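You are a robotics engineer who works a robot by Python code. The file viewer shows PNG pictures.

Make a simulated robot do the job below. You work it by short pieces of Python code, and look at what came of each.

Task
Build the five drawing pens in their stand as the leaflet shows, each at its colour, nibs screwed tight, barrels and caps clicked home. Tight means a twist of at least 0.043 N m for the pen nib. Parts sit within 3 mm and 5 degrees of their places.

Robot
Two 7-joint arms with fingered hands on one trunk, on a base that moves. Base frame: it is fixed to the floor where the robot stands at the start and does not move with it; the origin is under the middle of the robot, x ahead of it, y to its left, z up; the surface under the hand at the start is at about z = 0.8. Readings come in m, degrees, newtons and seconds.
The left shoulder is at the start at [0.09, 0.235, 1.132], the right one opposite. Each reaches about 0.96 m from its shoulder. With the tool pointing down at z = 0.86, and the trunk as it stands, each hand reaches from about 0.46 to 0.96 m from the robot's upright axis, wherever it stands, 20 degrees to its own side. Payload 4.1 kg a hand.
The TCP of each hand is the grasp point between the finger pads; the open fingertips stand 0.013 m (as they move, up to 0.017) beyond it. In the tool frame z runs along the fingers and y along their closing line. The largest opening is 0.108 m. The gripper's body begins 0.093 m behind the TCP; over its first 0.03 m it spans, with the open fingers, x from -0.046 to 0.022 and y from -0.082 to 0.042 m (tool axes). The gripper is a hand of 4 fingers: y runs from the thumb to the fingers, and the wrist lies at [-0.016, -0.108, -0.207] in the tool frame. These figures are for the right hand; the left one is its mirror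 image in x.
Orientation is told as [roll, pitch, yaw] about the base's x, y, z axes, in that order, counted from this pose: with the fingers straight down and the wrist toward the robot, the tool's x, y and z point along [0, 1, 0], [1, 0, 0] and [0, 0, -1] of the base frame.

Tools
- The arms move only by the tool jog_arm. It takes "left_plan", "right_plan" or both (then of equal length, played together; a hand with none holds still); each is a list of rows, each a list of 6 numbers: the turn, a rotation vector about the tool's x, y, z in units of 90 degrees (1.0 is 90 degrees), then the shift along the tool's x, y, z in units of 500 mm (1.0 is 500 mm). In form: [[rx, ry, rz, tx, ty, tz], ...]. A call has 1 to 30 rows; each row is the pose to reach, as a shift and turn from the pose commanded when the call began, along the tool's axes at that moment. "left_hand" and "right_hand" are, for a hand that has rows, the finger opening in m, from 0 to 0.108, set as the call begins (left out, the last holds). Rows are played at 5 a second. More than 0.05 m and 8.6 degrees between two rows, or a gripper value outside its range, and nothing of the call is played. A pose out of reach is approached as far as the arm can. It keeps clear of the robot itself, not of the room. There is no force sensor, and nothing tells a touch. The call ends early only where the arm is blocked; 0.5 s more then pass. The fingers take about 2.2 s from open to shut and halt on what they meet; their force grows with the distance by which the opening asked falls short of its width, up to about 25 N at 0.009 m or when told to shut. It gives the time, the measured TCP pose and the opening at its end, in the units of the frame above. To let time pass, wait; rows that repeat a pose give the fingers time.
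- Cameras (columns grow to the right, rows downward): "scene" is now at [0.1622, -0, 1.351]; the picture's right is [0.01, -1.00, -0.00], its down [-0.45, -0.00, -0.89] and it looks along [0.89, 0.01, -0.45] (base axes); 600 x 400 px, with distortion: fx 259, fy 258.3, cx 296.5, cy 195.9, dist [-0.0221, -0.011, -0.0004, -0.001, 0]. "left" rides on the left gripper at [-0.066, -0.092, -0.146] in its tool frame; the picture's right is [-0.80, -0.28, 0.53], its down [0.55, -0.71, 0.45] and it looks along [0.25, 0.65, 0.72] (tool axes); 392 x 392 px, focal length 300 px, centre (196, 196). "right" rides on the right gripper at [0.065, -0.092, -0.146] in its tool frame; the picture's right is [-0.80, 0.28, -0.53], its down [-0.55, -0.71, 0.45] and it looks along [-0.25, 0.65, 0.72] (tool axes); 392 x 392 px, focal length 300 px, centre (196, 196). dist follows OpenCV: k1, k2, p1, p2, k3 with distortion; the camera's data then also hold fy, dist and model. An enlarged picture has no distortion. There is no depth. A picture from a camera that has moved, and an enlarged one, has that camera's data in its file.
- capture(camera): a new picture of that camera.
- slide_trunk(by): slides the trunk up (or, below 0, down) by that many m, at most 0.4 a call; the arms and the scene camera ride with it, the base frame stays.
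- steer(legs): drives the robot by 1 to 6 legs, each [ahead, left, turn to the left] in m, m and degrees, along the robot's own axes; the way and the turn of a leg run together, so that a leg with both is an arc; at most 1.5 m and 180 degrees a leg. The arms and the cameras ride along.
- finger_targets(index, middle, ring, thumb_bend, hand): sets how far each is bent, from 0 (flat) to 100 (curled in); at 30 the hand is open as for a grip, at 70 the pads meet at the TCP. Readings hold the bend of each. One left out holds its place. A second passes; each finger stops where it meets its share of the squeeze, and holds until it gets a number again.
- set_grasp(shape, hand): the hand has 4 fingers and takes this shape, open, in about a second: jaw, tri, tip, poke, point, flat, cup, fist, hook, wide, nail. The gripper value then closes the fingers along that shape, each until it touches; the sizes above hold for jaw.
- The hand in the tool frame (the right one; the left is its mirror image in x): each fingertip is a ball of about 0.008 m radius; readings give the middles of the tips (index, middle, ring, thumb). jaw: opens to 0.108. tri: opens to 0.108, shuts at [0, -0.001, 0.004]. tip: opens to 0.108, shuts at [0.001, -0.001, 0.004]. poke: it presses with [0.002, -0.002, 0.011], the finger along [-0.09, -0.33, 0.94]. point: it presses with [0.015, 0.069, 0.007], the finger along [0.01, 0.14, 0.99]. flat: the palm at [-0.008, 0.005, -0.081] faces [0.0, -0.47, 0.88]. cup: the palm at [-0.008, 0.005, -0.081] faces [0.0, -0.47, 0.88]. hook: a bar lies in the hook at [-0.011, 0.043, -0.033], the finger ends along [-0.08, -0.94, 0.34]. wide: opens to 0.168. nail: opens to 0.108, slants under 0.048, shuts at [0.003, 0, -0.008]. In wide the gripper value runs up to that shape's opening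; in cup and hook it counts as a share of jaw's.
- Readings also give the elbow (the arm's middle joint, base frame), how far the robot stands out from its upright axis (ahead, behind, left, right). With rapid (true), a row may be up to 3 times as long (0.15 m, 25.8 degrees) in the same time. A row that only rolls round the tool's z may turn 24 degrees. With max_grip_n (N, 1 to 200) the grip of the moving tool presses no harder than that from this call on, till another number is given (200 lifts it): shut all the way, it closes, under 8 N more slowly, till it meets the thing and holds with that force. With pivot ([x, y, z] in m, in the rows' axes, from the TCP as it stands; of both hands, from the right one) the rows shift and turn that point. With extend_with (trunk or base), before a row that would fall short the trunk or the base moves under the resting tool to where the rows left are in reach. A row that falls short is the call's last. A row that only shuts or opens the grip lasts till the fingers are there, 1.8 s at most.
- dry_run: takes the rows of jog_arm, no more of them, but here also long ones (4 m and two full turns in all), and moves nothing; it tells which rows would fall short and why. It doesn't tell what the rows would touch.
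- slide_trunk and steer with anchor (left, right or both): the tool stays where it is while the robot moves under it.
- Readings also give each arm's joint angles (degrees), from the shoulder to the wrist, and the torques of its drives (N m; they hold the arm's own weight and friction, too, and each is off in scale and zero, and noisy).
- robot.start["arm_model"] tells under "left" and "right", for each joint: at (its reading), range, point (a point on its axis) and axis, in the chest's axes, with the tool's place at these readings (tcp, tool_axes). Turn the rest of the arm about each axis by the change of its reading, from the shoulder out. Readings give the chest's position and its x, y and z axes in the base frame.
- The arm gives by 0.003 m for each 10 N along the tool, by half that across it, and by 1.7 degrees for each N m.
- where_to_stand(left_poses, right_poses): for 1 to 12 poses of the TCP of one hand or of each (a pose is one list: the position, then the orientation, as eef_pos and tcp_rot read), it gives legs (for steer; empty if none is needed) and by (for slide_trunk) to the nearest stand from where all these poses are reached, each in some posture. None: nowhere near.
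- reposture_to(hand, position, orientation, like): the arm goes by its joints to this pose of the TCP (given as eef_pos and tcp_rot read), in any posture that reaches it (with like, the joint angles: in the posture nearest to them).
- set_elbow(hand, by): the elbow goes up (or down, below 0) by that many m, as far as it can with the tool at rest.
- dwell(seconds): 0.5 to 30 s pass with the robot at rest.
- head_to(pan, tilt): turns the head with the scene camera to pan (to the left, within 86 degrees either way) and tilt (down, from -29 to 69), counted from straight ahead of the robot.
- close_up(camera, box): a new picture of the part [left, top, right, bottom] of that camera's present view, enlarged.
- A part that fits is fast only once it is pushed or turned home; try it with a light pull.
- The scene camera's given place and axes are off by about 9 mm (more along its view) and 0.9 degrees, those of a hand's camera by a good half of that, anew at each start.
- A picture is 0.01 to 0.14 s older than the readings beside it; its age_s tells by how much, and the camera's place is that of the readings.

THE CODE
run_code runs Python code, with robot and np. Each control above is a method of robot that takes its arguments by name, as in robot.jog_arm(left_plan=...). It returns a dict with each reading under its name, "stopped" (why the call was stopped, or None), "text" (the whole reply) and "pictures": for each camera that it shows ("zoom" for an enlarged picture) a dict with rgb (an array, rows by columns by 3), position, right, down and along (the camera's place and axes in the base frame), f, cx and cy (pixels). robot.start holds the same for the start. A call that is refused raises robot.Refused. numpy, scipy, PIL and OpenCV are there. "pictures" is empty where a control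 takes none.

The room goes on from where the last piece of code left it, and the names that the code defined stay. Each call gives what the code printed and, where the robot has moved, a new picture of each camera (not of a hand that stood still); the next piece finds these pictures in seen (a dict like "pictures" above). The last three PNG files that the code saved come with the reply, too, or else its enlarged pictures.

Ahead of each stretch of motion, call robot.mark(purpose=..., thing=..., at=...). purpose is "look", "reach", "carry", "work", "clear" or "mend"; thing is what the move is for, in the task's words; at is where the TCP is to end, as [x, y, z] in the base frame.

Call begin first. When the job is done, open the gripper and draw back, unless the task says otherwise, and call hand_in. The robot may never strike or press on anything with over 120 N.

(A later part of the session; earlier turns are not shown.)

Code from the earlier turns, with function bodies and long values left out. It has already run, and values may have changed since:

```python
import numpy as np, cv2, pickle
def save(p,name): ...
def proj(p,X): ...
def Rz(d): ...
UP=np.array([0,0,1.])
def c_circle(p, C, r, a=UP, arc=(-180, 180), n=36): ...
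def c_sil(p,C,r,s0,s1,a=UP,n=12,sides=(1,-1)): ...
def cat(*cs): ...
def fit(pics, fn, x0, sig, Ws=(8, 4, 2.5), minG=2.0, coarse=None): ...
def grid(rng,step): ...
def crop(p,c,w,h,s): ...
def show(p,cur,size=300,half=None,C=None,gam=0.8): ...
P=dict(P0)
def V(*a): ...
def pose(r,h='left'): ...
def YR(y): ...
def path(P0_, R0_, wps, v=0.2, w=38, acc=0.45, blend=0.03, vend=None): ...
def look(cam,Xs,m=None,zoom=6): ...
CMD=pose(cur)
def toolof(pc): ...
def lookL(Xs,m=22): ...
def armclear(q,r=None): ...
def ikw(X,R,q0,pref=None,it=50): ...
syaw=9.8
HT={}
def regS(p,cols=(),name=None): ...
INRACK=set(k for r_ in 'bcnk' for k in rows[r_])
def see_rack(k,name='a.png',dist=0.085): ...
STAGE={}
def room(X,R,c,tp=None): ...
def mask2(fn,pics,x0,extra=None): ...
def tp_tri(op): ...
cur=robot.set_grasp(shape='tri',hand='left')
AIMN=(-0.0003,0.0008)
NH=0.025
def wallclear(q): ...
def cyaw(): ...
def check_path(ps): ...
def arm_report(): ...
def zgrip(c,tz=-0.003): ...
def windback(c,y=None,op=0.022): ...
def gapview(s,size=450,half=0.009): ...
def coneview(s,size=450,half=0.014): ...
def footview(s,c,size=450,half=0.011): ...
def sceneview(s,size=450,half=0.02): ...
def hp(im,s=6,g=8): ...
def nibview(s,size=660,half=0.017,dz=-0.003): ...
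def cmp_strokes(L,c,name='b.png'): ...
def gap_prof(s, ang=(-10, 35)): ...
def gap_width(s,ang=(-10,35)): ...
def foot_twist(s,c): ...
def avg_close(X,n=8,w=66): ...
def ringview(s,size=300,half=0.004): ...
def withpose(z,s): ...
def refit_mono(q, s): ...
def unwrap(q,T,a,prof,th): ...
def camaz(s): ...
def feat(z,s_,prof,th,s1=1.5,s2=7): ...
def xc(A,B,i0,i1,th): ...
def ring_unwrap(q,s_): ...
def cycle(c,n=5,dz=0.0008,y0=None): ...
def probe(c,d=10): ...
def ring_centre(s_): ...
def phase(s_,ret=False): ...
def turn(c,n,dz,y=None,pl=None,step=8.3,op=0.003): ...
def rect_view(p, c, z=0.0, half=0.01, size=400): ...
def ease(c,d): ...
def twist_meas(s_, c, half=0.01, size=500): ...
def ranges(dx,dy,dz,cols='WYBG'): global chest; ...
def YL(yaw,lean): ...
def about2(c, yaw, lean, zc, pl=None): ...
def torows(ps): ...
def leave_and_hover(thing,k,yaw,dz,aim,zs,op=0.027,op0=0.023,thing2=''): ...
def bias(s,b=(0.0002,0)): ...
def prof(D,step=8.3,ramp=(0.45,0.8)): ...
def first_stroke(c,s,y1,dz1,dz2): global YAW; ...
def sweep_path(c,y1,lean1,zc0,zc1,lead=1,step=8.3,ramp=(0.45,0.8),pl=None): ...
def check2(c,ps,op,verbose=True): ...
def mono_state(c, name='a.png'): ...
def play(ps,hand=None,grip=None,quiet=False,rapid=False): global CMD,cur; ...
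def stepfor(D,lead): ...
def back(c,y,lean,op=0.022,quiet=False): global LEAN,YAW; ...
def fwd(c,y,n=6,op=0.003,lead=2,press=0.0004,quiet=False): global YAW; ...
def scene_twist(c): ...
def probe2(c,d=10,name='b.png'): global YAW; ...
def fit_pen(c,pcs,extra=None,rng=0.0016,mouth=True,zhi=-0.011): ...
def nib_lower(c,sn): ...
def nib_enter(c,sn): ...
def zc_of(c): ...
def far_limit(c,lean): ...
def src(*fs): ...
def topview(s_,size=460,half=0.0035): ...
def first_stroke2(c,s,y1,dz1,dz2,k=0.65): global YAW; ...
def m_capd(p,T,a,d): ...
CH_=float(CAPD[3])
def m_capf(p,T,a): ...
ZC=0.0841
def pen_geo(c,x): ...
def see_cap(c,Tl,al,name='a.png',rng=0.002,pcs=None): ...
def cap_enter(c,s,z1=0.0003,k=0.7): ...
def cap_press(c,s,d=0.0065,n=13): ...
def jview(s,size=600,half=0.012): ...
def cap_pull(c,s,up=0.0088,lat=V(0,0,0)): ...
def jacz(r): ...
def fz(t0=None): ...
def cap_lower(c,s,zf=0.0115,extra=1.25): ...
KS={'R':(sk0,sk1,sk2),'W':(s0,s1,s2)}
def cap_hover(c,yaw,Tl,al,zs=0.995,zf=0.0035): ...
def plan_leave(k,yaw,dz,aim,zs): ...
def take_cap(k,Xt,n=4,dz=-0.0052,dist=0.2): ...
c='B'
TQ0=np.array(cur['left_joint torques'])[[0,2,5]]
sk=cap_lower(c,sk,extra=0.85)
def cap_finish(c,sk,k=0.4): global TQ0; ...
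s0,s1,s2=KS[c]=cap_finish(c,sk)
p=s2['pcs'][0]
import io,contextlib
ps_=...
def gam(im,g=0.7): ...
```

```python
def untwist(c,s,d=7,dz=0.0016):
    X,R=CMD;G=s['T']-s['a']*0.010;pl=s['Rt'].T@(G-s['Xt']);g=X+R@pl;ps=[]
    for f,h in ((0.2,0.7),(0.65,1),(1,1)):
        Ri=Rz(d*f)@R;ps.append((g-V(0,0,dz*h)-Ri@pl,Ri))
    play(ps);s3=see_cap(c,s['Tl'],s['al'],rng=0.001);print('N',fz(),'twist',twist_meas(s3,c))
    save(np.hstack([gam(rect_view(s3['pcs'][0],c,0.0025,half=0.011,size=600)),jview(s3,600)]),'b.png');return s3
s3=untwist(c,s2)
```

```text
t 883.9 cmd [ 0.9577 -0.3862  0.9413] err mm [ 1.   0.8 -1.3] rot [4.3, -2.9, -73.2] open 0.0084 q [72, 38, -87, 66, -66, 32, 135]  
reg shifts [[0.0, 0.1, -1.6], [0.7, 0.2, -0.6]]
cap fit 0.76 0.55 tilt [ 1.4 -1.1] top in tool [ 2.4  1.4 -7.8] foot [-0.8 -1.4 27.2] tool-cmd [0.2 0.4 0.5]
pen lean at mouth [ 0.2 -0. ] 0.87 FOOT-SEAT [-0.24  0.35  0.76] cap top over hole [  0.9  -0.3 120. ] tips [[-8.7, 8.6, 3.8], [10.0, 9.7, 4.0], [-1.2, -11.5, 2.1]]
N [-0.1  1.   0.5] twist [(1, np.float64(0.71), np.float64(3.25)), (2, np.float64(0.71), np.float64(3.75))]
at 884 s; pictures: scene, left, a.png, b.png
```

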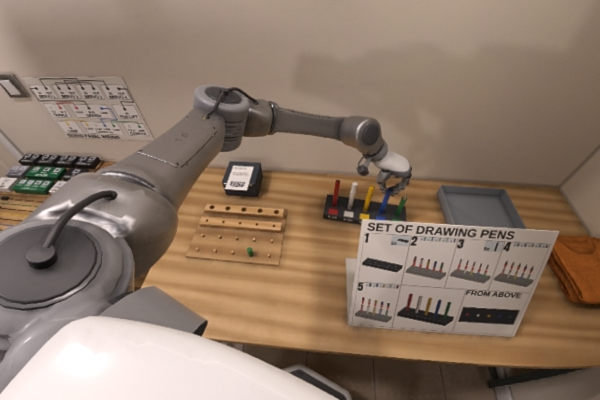

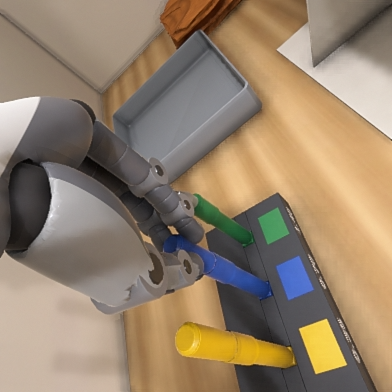

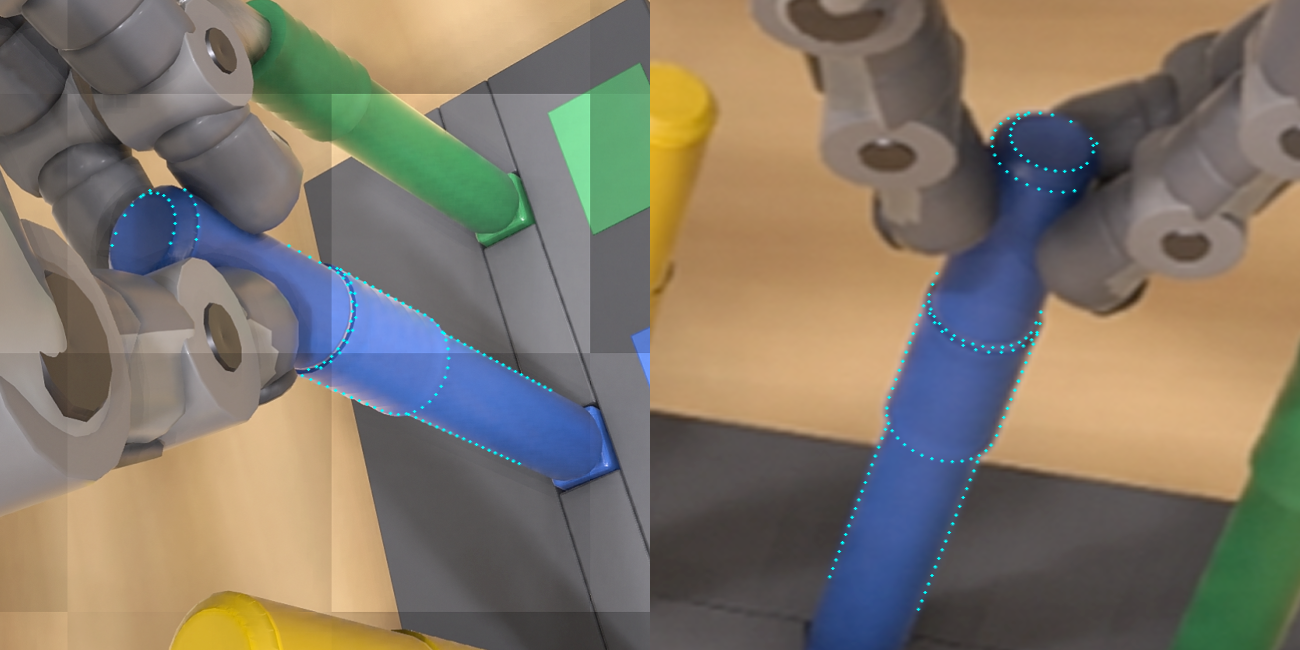

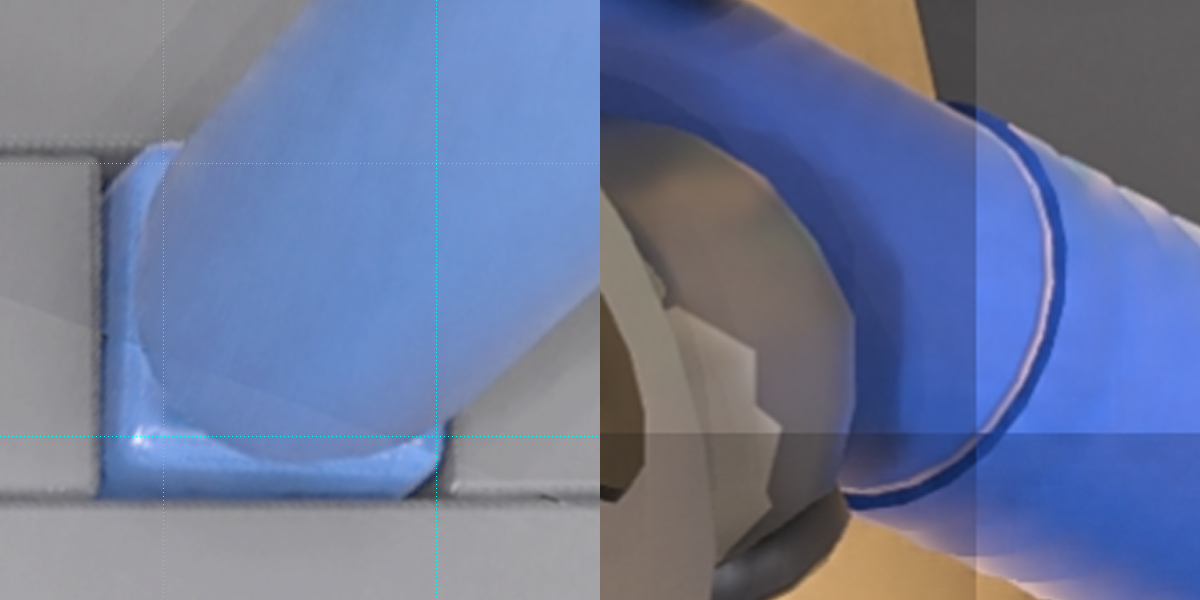

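```python
see_rack_old=see_rack
def see_rack(k,name='a.png',dist=0.1):
    # a single cap is left: take the hand's height and angles as read, fit the cap's place only
    p=lookL([P[k]+V(0,0,0.005),P[k]-V(0,0,0.04)],30);X,R=toolof(p)
    f0=lambda p,x:m_capf(p,P[k]+V(x[0],x[1],-0.0003),UP);x=np.zeros(2)
    for Ws,co in (((8,5),grid(0.004,0.0005)),((3,2,2),None)):
        fn=mask2(f0,[p],x);x,inf=fit([p],fn,x,[.003,.003],Ws=Ws,coarse=co)
    Xt=X-V(x[0],x[1],-0.0003);save(show(p,fn(p,x),600,half=0.03),name)
    print(k,'in tool',np.round(R.T@(P[k]-Xt)*1000,1),'shift',np.round(x*1000,1),'fit',inf['inl'],'tool-cmd',np.round((Xt-CMD[0])*1000,1));return Xt,R,p
Xt,Rt,q=leave_and_hover('blue cap','kG',-82,0.017,AIMN,0.986,op=0.025,op0=0.022,thing2='green cap')
```

```text
room on the way out 13.3
t 890.0 cmd [ 0.669  -0.05    0.8614] err mm [ 1.2  1.  -0.3] rot [-0.2, 0.0, -82.0] open 0.0244 q [30, 85, -78, 107, -52, 26, 90]  
kG in tool [-0.3  0.8 23.8] shift [ 4.2 -3.8] fit 0.32 tool-cmd [ 1.  -0.7  6.8]
at 890 s; pictures: scene, left, a.png
```

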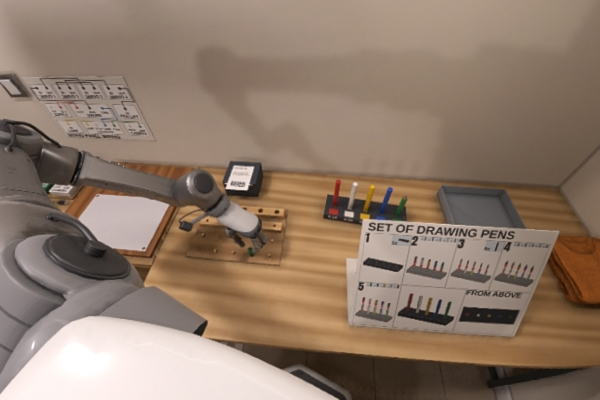

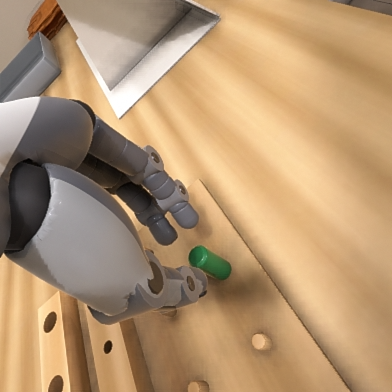

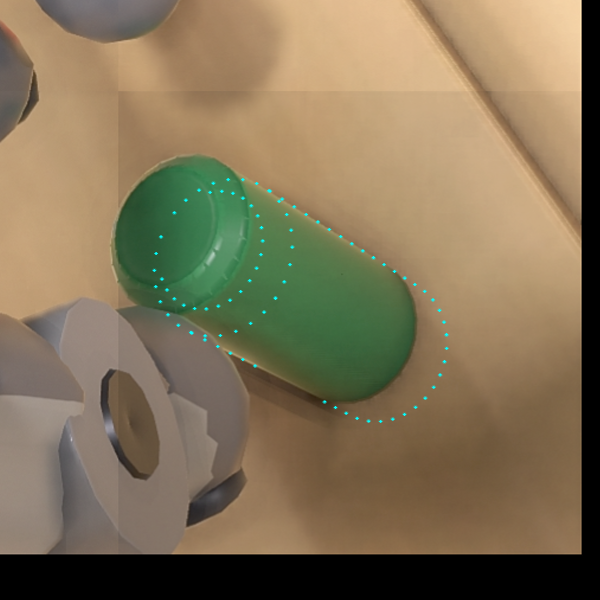

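```python
def see_rack(k,name='a.png',dist=0.1):
    p=lookL([P[k]+V(0,0,0.005),P[k]-V(0,0,0.04)],30);X,R=toolof(p);Xr,Rr=pose(cur)
    f0=lambda p,x:m_capf(p,X+R@Rr.T@(P[k]+V(x[0],x[1],-0.0003)-Xr),R@Rr.T@UP);x=np.zeros(2)
    for Ws,co in (((8,5),grid(0.004,0.0005)),((3,2,2),None)):
        fn=mask2(f0,[p],x);x,inf=fit([p],fn,x,[.003,.003],Ws=Ws,coarse=co)
    Xt=Xr-V(x[0],x[1],-0.0003);save(show(p,fn(p,x),600,half=0.03),name)
    print(k,'in tool',np.round(Rr.T@(P[k]-Xt)*1000,1),'shift',np.round(x*1000,1),'fit',inf['inl'],'tool-cmd',np.round((Xt-CMD[0])*1000,1));assert inf['inl']>0.55;return Xt,Rr,p
Xt,Rt,q=see_rack('kG')
```

```text
kG in tool [-0.1  1.  17. ] shift [0.5 1.7] fit 0.67 tool-cmd [ 0.7 -0.6 -0. ]
at 890 s; pictures: a.png
```

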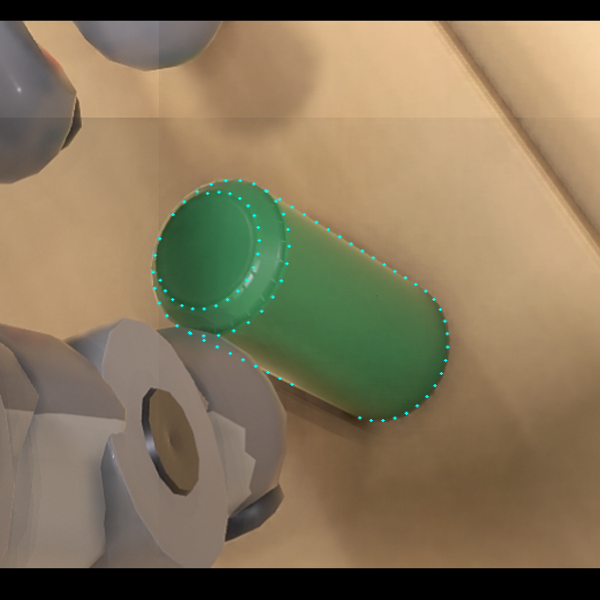

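```python
Tl,al=take_cap('kG',Xt)
assert abs(Tl[0])<0.0025 and abs(Tl[1])<0.0025 and al[2]<-0.995
INRACK.discard('kG');c='G'
cap_hover(c,-80,Tl,al);arm_report()
sk=see_cap(c,V(0,0.001,-0.007),V(0,0.075,-1)/np.hypot(0.075,1),name='b.png');TQ0=np.array(cur['left_joint torques'])[[0,2,5]]
```

```text
t 891.0 cmd [ 0.6691 -0.0501  0.8393] err mm [ 0.4 -0.   0.4] rot [-0.2, -0.1, -82.0] open 0.0244 q [28, 83, -78, 104, -52, 26, 88]  
kG in tool [ 0.1  0.8 -4.4] shift [0.1 0.8] fit 0.73 tool-cmd [ 0.3 -0.8  0.7]
t 892.6 cmd [ 0.6694 -0.05    0.8388] err mm [0.4 0.  0.9] rot [-0.2, -0.1, -82.0] open 0.0078 q [28, 83, -78, 104, -52, 26, 88]  
held? tips [[-9.4, 10.7, 3.4], [9.2, 9.1, 4.2], [0.6, -14.4, 3.1]] open 0.0078
cap in tool [-0.7 -0.2] tilt [0.5 1. ] fit 0.64 z before -4.4
t 897.8 cmd [ 0.9682 -0.4369  0.9705] err mm [ 0.   0.  -0.9] rot [0.0, -4.6, -80.0] open 0.0084 q [71, 30, -78, 53, -61, 45, 123]  
  leaflet 123 wall 85 tq [26.69, 8.65, 7.19, 1.43, 1.32, -0.39, 0.28]
reg shifts [[-0.1, -0.2, -0.9], [1.0, 0.2, -0.7]]
cap fit 0.84 0.38 tilt [3.  0.5] top in tool [ 0.3  1.1 -5.2] foot [-1.6 -1.7 29.8] tool-cmd [ 0.1  1.1 -0.3]
pen lean at mouth [0.9 0.1] 0.83 FOOT-SEAT [-2.15  0.12 26.5 ] cap top over hole [  0.8   0.5 145.8] tips [[-9.7, 10.4, 4.2], [7.8, 8.8, 4.8], [0.7, -13.2, 4.1]]
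at 898 s; pictures: scene, left, c.png, a.png, b.png
```

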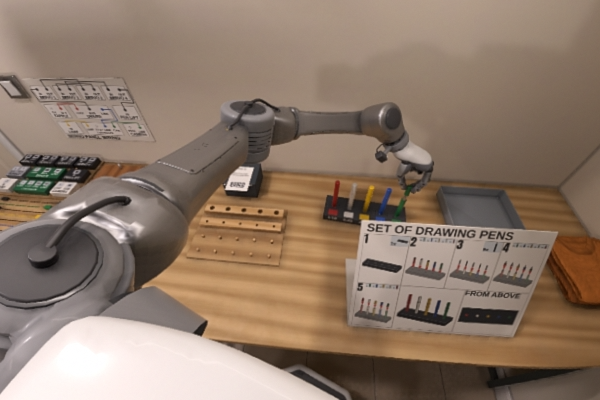

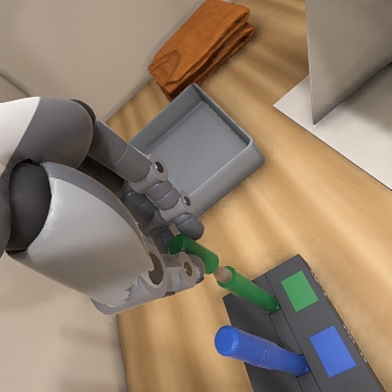

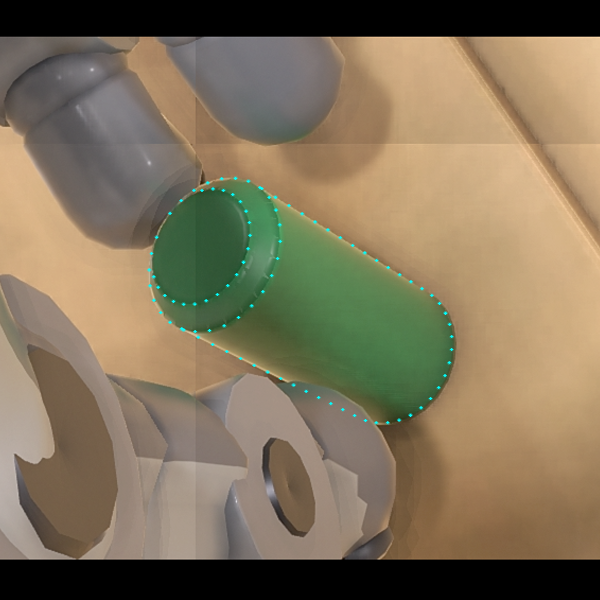

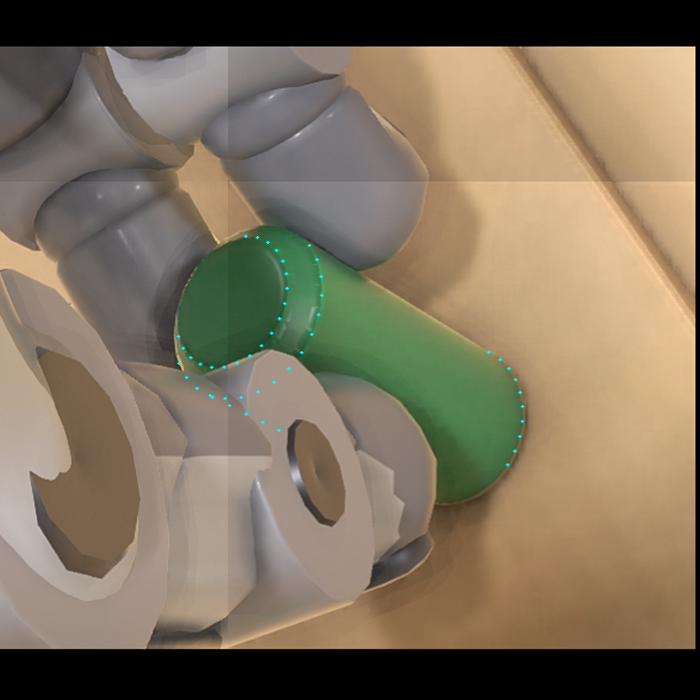

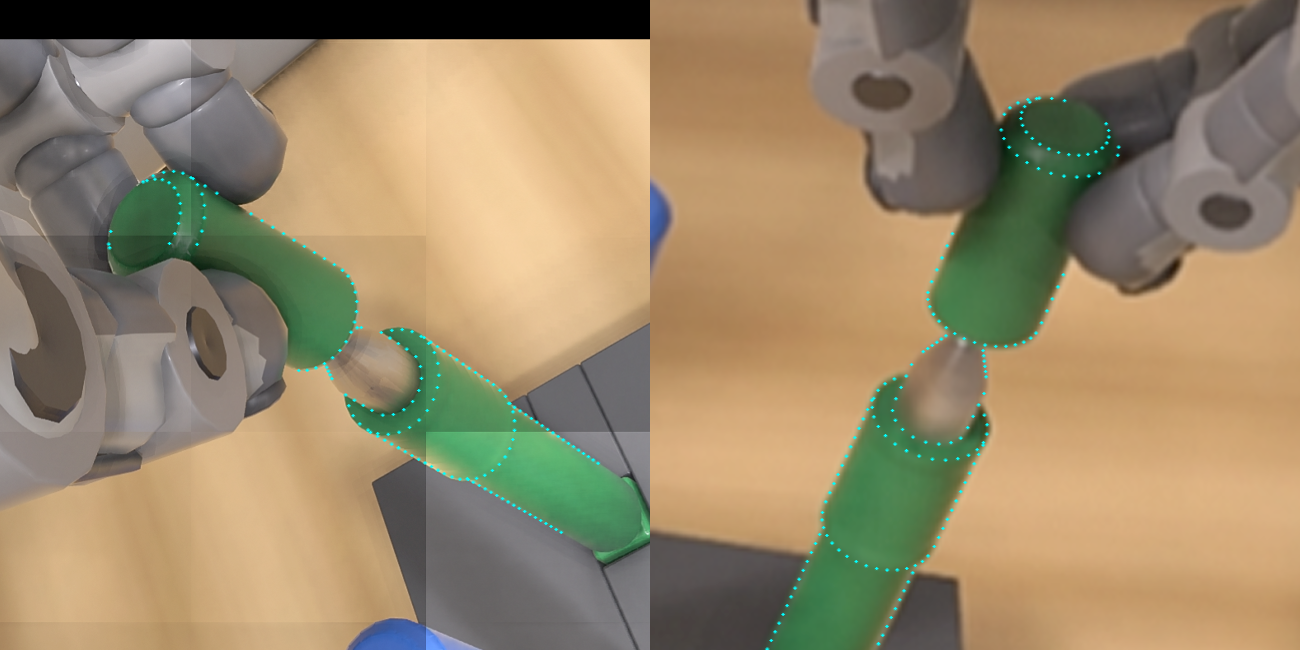

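```python
sk=cap_lower(c,sk,extra=0.9);print('N',fz());arm_report()
```

```text
t 899.0 cmd [ 0.9692 -0.4372  0.9555] err mm [-0.9  1.4  0.4] rot [2.2, -4.5, -80.2] open 0.0083 q [70, 29, -78, 54, -63, 42, 123]  
reg shifts [[-0.5, 0.6, -0.8], [1.0, 0.2, -0.7]]
cap fit 0.83 0.45 tilt [-0.4  0.9] top in tool [ 0.   0.5 -5.5] foot [-1.1 -1.7 29.6] tool-cmd [-0.2  0.8  0.7]
pen lean at mouth [0.8 0.1] 0.83 FOOT-SEAT [ 0.25 -0.11 12.74] cap top over hole [  0.9   0.5 132. ] tips [[-9.7, 10.4, 4.2], [7.8, 8.8, 4.8], [0.5, -14.8, 3.2]]
N [ 2.   0.2 -0.2]
  leaflet 114 wall 90 tq [27.93, 6.76, 7.26, 1.52, 1.33, -0.38, 0.36]
at 899 s; pictures: scene, left, a.png
```

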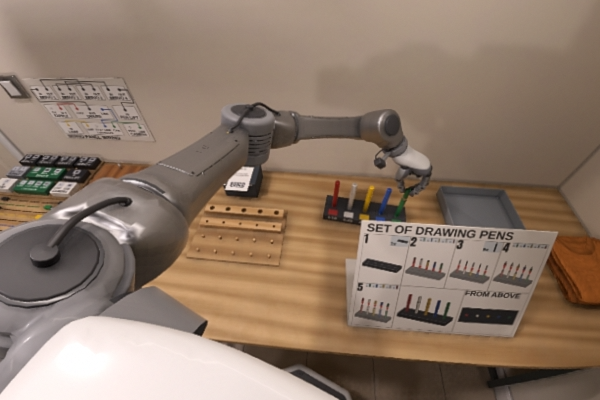

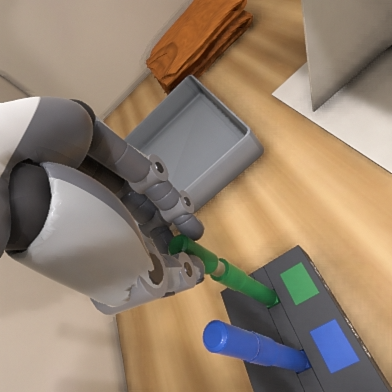

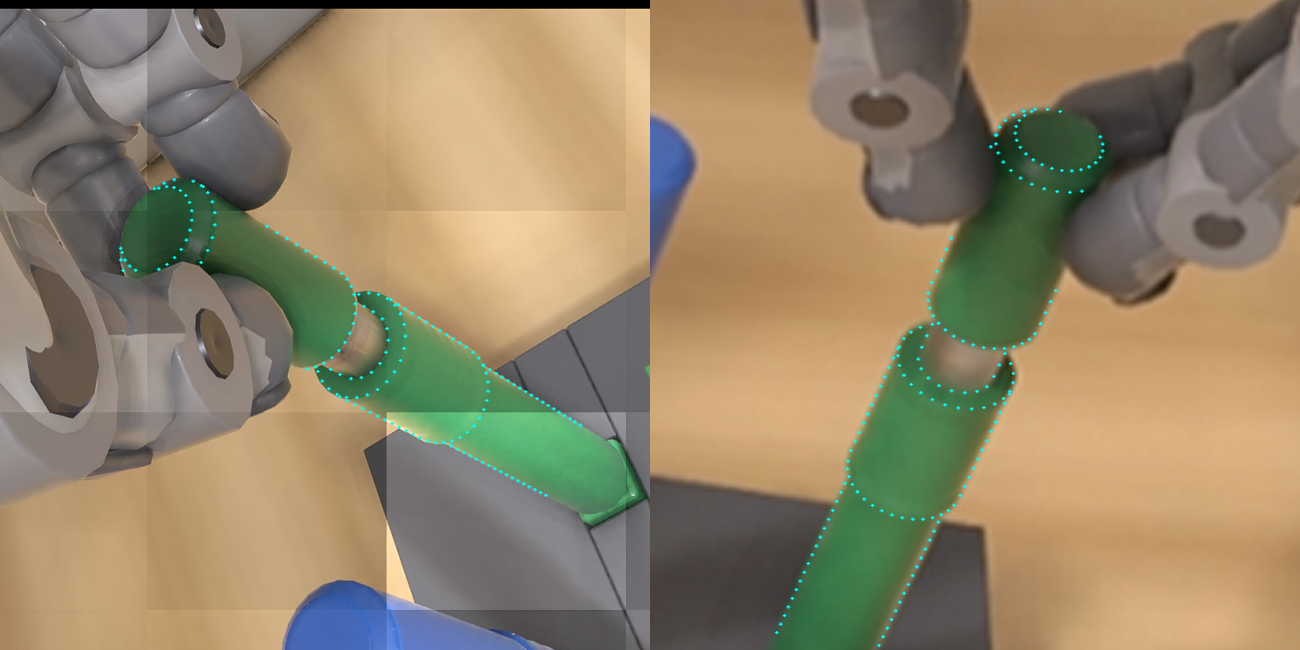

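```python
s0,s1,s2=KS[c]=cap_finish(c,sk,k=0.0)
```

```text
t 900.4 cmd [ 0.969  -0.4371  0.9431] err mm [1.  1.9 0.1] rot [2.2, -4.6, -80.2] open 0.0084 q [69, 28, -78, 52, -62, 42, 121]  
reg shifts [[0.2, 0.2, -1.4], [1.0, 0.2, -0.7]]
cap fit 0.72 0.55 tilt [1.  0.9] top in tool [ 0.2  0.7 -5.9] foot [-1.8 -1.7 29.2] tool-cmd [0.4 0.8 1.6]
pen lean at mouth [0.7 0.1] 0.87 FOOT-SEAT [-0.13 -0.15  1.55] cap top over hole [  1.4   0.5 120.9] tips [[-9.7, 10.4, 4.2], [7.8, 8.8, 4.8], [0.5, -14.8, 3.2]]
N [-2.6 -2.9 -3.7]
t 902.1 cmd [ 0.968  -0.4374  0.9345] err mm [ 2.  -0.4  5.3] rot [2.3, -4.7, -80.2] open 0.0069 q [68, 28, -78, 52, -62, 42, 121]  
tq [19.98  5.53  1.82  0.54 -0.18  0.21  0.24]
reg shifts [[1.3, -0.3, -1.3], [0.9, 0.2, -0.7]]
cap fit 0.75 0.48 tilt [ 1.  -1.3] top in tool [ 0.1  1.5 -7.6] foot [-1.7 -2.3 27.4] tool-cmd [ 0.5 -0.2  6.9]
pen lean at mouth [-0.2 -0.6] 0.89 FOOT-SEAT [0.16 0.04 0.14] cap top over hole [  0.6  -1.5 119.4] tips [[-9.2, 8.9, 4.0], [10.0, 7.0, 3.1], [-1.1, -11.8, 2.6]]
N [-11.8 -13.   -9.6]
t 903.4 cmd [ 0.968  -0.4374  0.9438] err mm [ 0.2  1.7 -1.3] rot [2.1, -4.5, -80.1] open 0.006 q [69, 29, -78, 53, -62, 42, 122]  
tq [28.28  7.69  8.38  1.95  1.75 -0.71  0.3 ]
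reg shifts [[-0.6, 0.5, -0.7], [1.0, 0.2, -0.7]]
cap fit 0.78 0.5 tilt [ 1.1 -0.7] top in tool [ 0.3  1.4 -6. ] foot [-1.5 -1.9 29. ] tool-cmd [ 0.3  1.5 -0.6]
pen lean at mouth [-0.1  0.4] 0.85 FOOT-SEAT [0.07 0.12 0.31] cap top over hole [  0.6   0.2 119.6] tips [[-9.4, 9.8, 4.1], [10.0, 7.1, 4.2], [0.0, -12.0, 2.4]]
N [1.6 2.8 5.1]
twist [(1, np.float64(0.82), np.float64(1.75)), (2, np.float64(0.57), np.float64(1.75))]
   scene: stand shift [ 0.7  0.2 -0.5] twist -1.25
{'B': np.float64(8.3), 'Y': np.float64(56.1), 'W': np.float64(101.4), 'R': np.float64(148.8)}
at 903 s; pictures: scene, left, a.png, b.png
```

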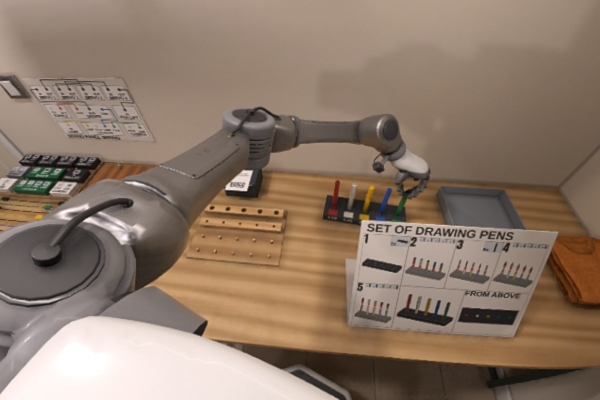

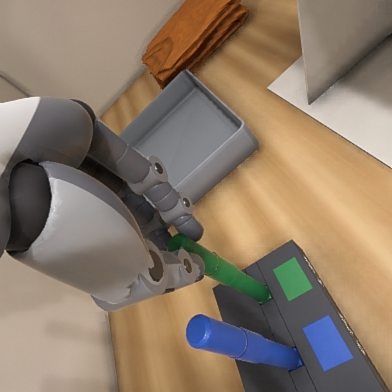

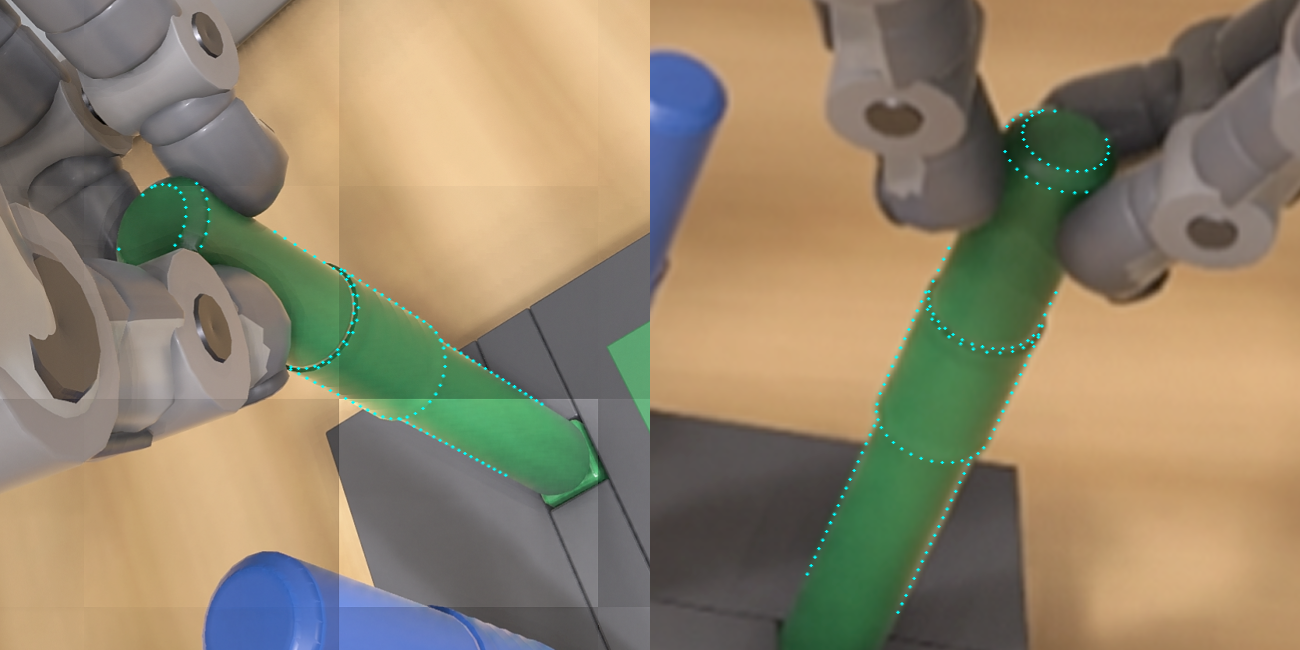

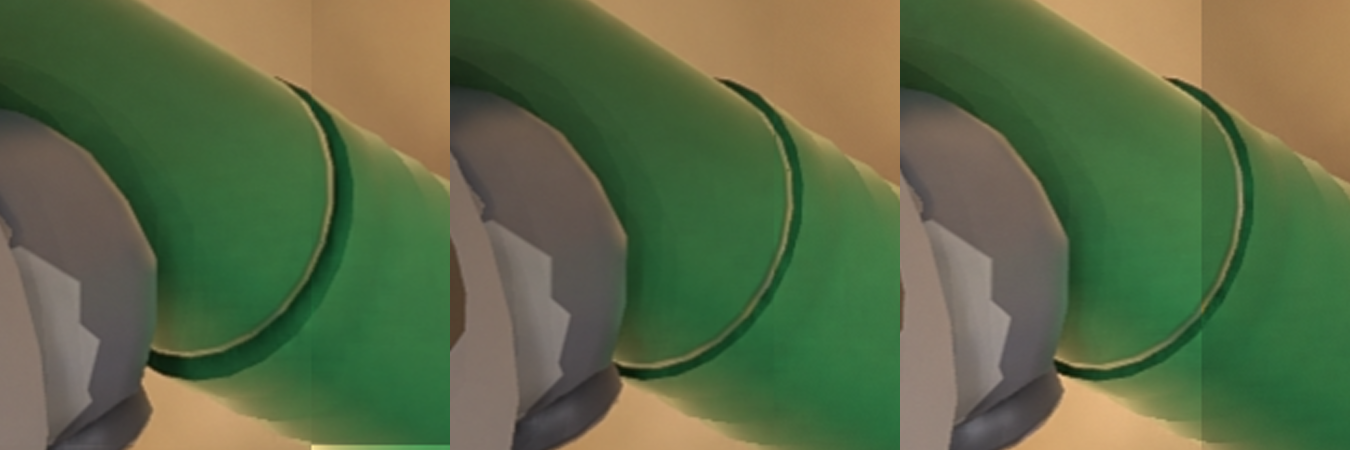

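```python
STAGE['G']='k';HT['G']=0.12
def uvL(X,R,W):
    d=(W-X)@R-V(-0.066,-0.092,-0.146);a=d@V(0.25,0.65,0.72);return np.round([196+300*(d@V(-0.8,-0.28,0.53))/a,196+300*(d@V(0.55,-0.71,0.45))/a]).astype(int).tolist()
for t,y in (((0.86,-0.17,1.04),-55),((0.84,-0.17,1.04),-45),((0.86,-0.20,1.06),-50),((0.82,-0.20,1.05),-35),((0.88,-0.15,1.04),-62)):
    X_,R_=V(*t),YR(y);print(t,y,[(k,uvL(X_,R_,P['h'+k]+V(0,0,0.12)),uvL(X_,R_,P['h'+k])) for k in 'RYG'])
    ps=path(V(CMD[0][0],CMD[0][1],0.99),CMD[1],[(V(0.93,-0.34,1.03),YR(-75)),(X_,R_)],v=0.2,blend=0.03);q=np.array(cur['left_joint angles']);lf=wl=9
    for a,b in ps:
        q,ok=ikw(a,b,q,it=25);lf=min(lf,min(armclear(q)));wl=min(wl,wallclear(q))
    print('    ',ok,np.round(q).astype(int).tolist(),round(lf*1000),round(wl*1000))
```

```text
(0.86, -0.17, 1.04) -55 [('R', [198, 220], [245, 255]), ('Y', [205, 141], [246, 188]), ('G', [210, 81], [246, 134])]
     True [95, 73, -122, 103, -50, 16, 143] 127 86
(0.84, -0.17, 1.04) -45 [('R', [195, 207], [242, 244]), ('Y', [215, 128], [254, 177]), ('G', [231, 66], [264, 122])]
     True [92, 78, -118, 127, 41, -24, 59] 127 86
(0.86, -0.2, 1.06) -50 [('R', [205, 248], [250, 277]), ('Y', [218, 165], [256, 207]), ('G', [228, 100], [261, 150])]
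     True [110, 66, -141, 109, -29, 3, 135] 127 86
(0.82, -0.2, 1.05) -35 [('R', [187, 218], [234, 252]), ('Y', [220, 140], [258, 186]), ('G', [247, 73], [278, 129])]
     True [76, 77, -96, 134, 39, -44, 68] 126 86
(0.88, -0.15, 1.04) -62 [('R', [209, 208], [254, 246]), ('Y', [205, 134], [246, 182]), ('G', [203, 80], [239, 132])]
     True [82, 75, -104, 95, -50, 29, 132] 127 86
at 903 s; pictures: none, as the robot has not moved
```

```python
END=V(0.88,-0.15,1.06)
robot.mark(purpose='clear',thing='green cap',at=[float(v) for v in END])
X,R=CMD;ps=path(X,R,[(V(X[0],X[1],1.01),R),(V(0.93,-0.33,1.045),YR(-74)),(END,YR(-62))],v=0.2,blend=0.025)
check_path(ps)
i=next(i for i,(a,b) in enumerate(ps) if a[2]>0.985)+1;print(i,len(ps),np.round(ps[i-1][0],3))
play([CMD],hand=0.022,grip=12,quiet=True)
play(ps[:i],hand=0.026,quiet=True);play(ps[i:],hand=0.09);arm_report()
```

```text
3 13 [ 0.965 -0.428  1.01 ]
t 909.0 cmd [ 0.88 -0.15  1.06] err mm [-0.6  0.3  1.5] rot [-0.2, 0.2, -62.0] open 0.0918 q [68, 76, -79, 95, -65, 41, 143]  
  leaflet 221 wall 116 tq [19.43, 10.67, 7.41, -0.46, 1.22, -0.54, 0.3]
at 909 s; pictures: scene, left
```

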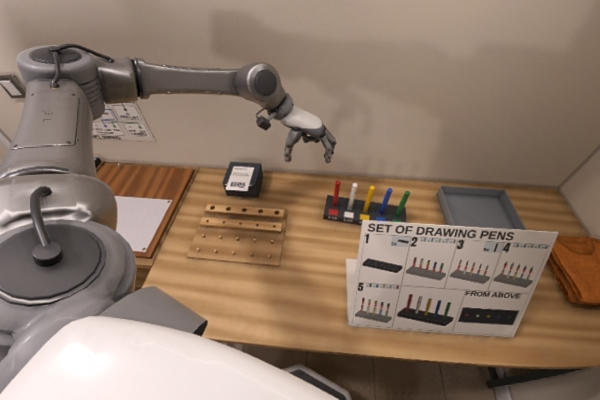

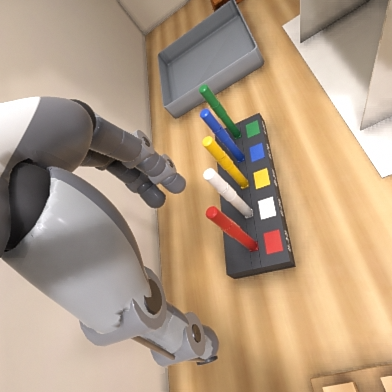

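```python
pts=[P['h'+k]+V(0,0,z) for k in 'RG' for z in (0,0.125)]+[P['hR']+Rz(syaw)@V(a,0.035,0) for a in (-0.05,0.05)]+[P['hG']+Rz(syaw)@V(a,-0.035,0) for a in (-0.05,0.05)]
with contextlib.redirect_stdout(io.StringIO()): pcs=[regS(lookL(pts,12),'RWYBG'),regS(look('scene',pts,8),'RWYBG')]
print([np.round(p['shift']*1000,1).tolist() for p in pcs])
cvs=[[],[]];FIN={}
for k in 'RWYBG':
    def f0(p,x):
        M,a,C=pen_geo(k,x);T=C+a*(CH_+x[2])
        return cat(m_capf(p,T,a),c_sil(p,C,0.008,-0.024,-0.001,a,n=10),c_circle(p,C-a*NH,0.0079,a,arc=(-70,70),n=10),c_sil(p,M,0.0069,-0.05,-0.014,a,n=14))
    x=V(0,0,0.0003)
    for Ws,co in (((4,3),grid(0.002,0.0005)),((2.5,2),None)):
        fn=mask2(f0,pcs,x);x,inf=fit(pcs,fn,x,[.002,.002,.002],Ws=Ws,coarse=co)
    M,a,C=pen_geo(k,x);FIN[k]=dict(pcs=pcs,C=C)
    print(k,'lean deg',round(np.degrees(np.arccos(a[2])),2),'top off mm',np.round((C+a*CH_-P['h'+k])[:2]*1000,1),'cap gap',round(x[2]*1000,2),'fit',inf['inl'],'twist',[float(t) for p in pcs for _,_,t in twist_meas(dict(pcs=[p]),k)])
    for j,p in enumerate(pcs): cvs[j].append(fn(p,x))
save(pcs[1],'a.png')
save(np.hstack([jview(FIN[k],300,0.012) for k in 'RWYBG']),'b.png')
save(look('scene',[P['hR']+V(-0.03,0.06,0.14),P['hG']+V(0,-0.06,0.14)],8) and robot.close_up(camera='scene',box=[320,165,560,345])['pictures']['zoom'],'c.png')
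```

```text
[[0.6, 0.9, -0.4], [0.7, 0.1, -0.6]]
R lean deg 0.17 top off mm [-0.4  0.1] cap gap 0.51 fit 0.79 twist [2.25, 2.75, 2.75]
W lean deg 0.1 top off mm [-0.1 -0.2] cap gap 0.9 fit 0.84 twist [3.0, 2.5]
Y lean deg 0.45 top off mm [-1.   0.1] cap gap 0.95 fit 0.8 twist [7.25, 3.0]
B lean deg 0.24 top off mm [0.5 0.1] cap gap 0.57 fit 0.82 twist [-4.25, 2.25]
G lean deg 0.15 top off mm [0.1 0.3] cap gap 0.61 fit 0.79 twist [7.75, 1.5]
at 909 s; pictures: a.png, b.png, c.png
```

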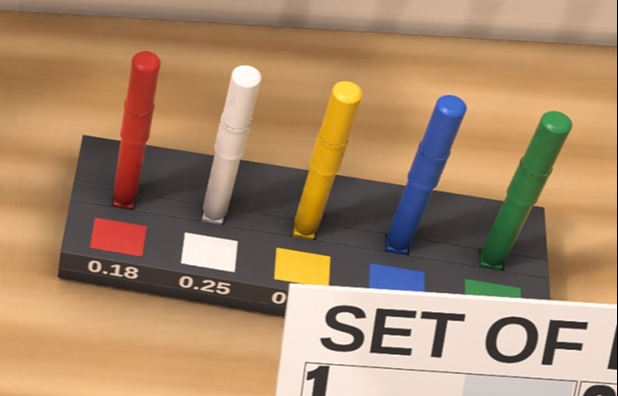

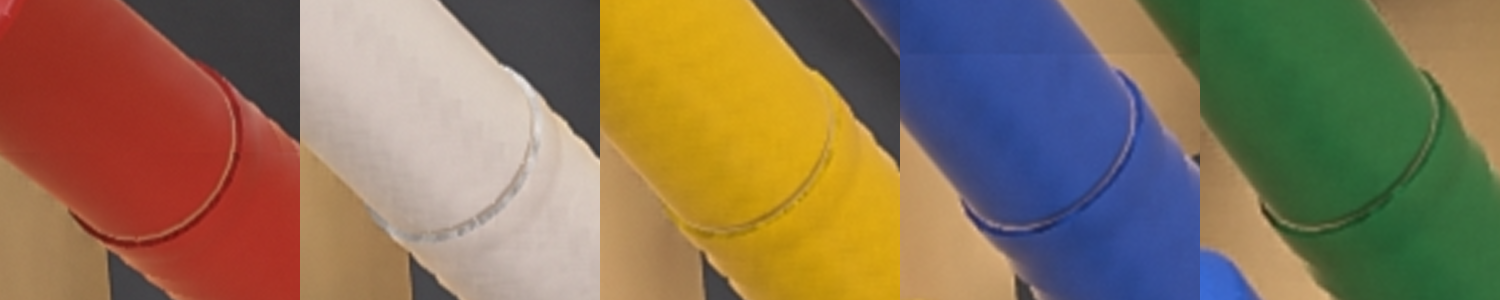

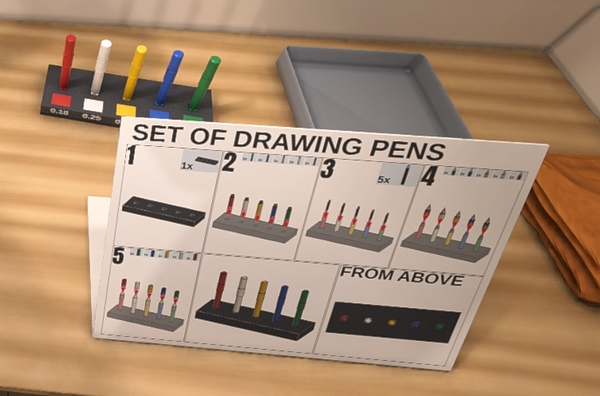

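```python
ims=[]
for k,n_ in (('R','W'),('W','Y'),('Y','B'),('B','G')):
    for s_ in KS[n_][::-1]:
        p=s_['pcs'][0];C=P['h'+k]+V(0,0,ZC);uv=proj(p,C);print(k,np.round(uv),p['rgb'].shape);break
    ims.append(jview(dict(pcs=[p],C=C),370,0.012))
save(np.hstack(ims),'a.png')
ims=[]
for k in 'RWYBG':
    C=P['h'+k]+V(0,0,ZC);uv=proj(pcs[1],C);w=2*0.013*pcs[1]['f']/np.linalg.norm(C-pcs[1]['position']);ims.append(crop(pcs[1],uv,w,w,300/w)['rgb'])
save(np.hstack(ims),'b.png')
# the same joints before the click, for comparison
ims=[]
for k in 'RWYBG':
    s_=KS[k][0];p=s_['pcs'][1];C=s_['C'];uv=proj(p,C);w=2*0.013*p['f']/np.linalg.norm(C-p['position']);ims.append(crop(p,uv,w,w,300/w)['rgb'])
save(np.hstack(ims),'c.png')
```

```text
R [ 721. 1251.] (1526, 1509, 3)
W [ 734. 1242.] (1544, 1710, 3)
Y [ 782. 1087.] (1384, 1722, 3)
B [778. 910.] (1212, 1710, 3)
at 909 s; pictures: a.png, b.png, c.png
```

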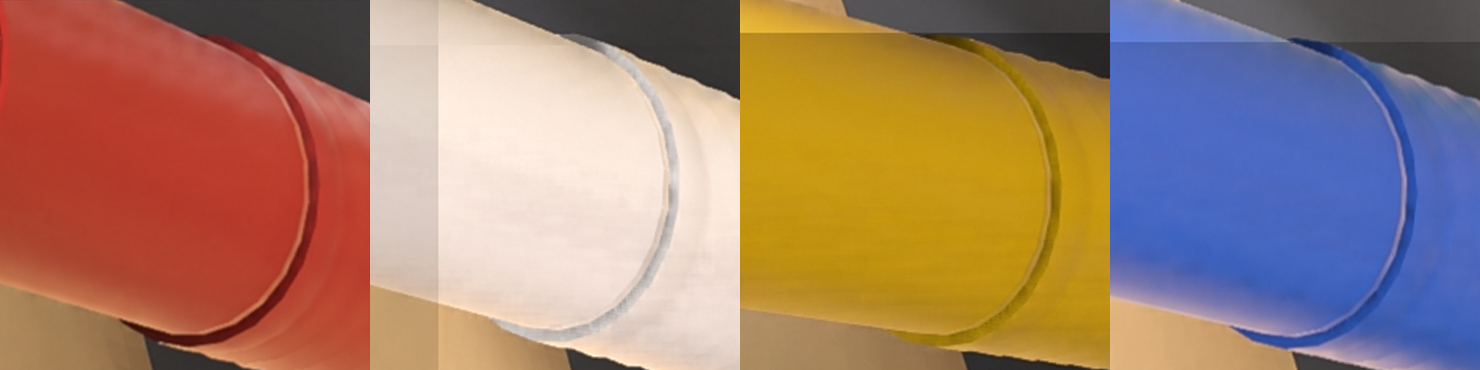

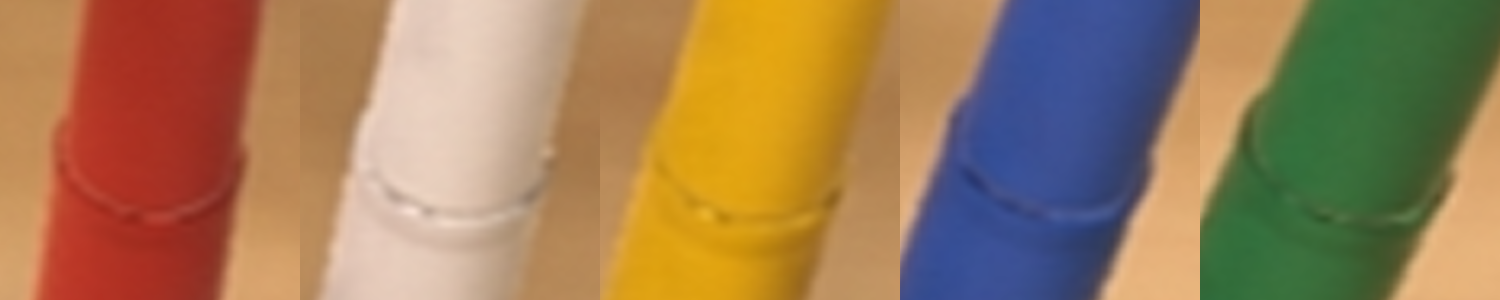

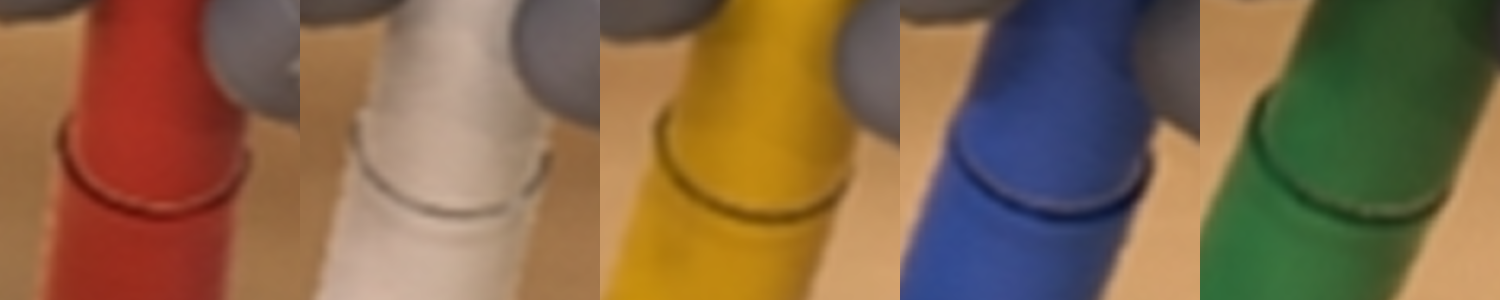

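Request:
hand_in()

```text
Handed in.
```

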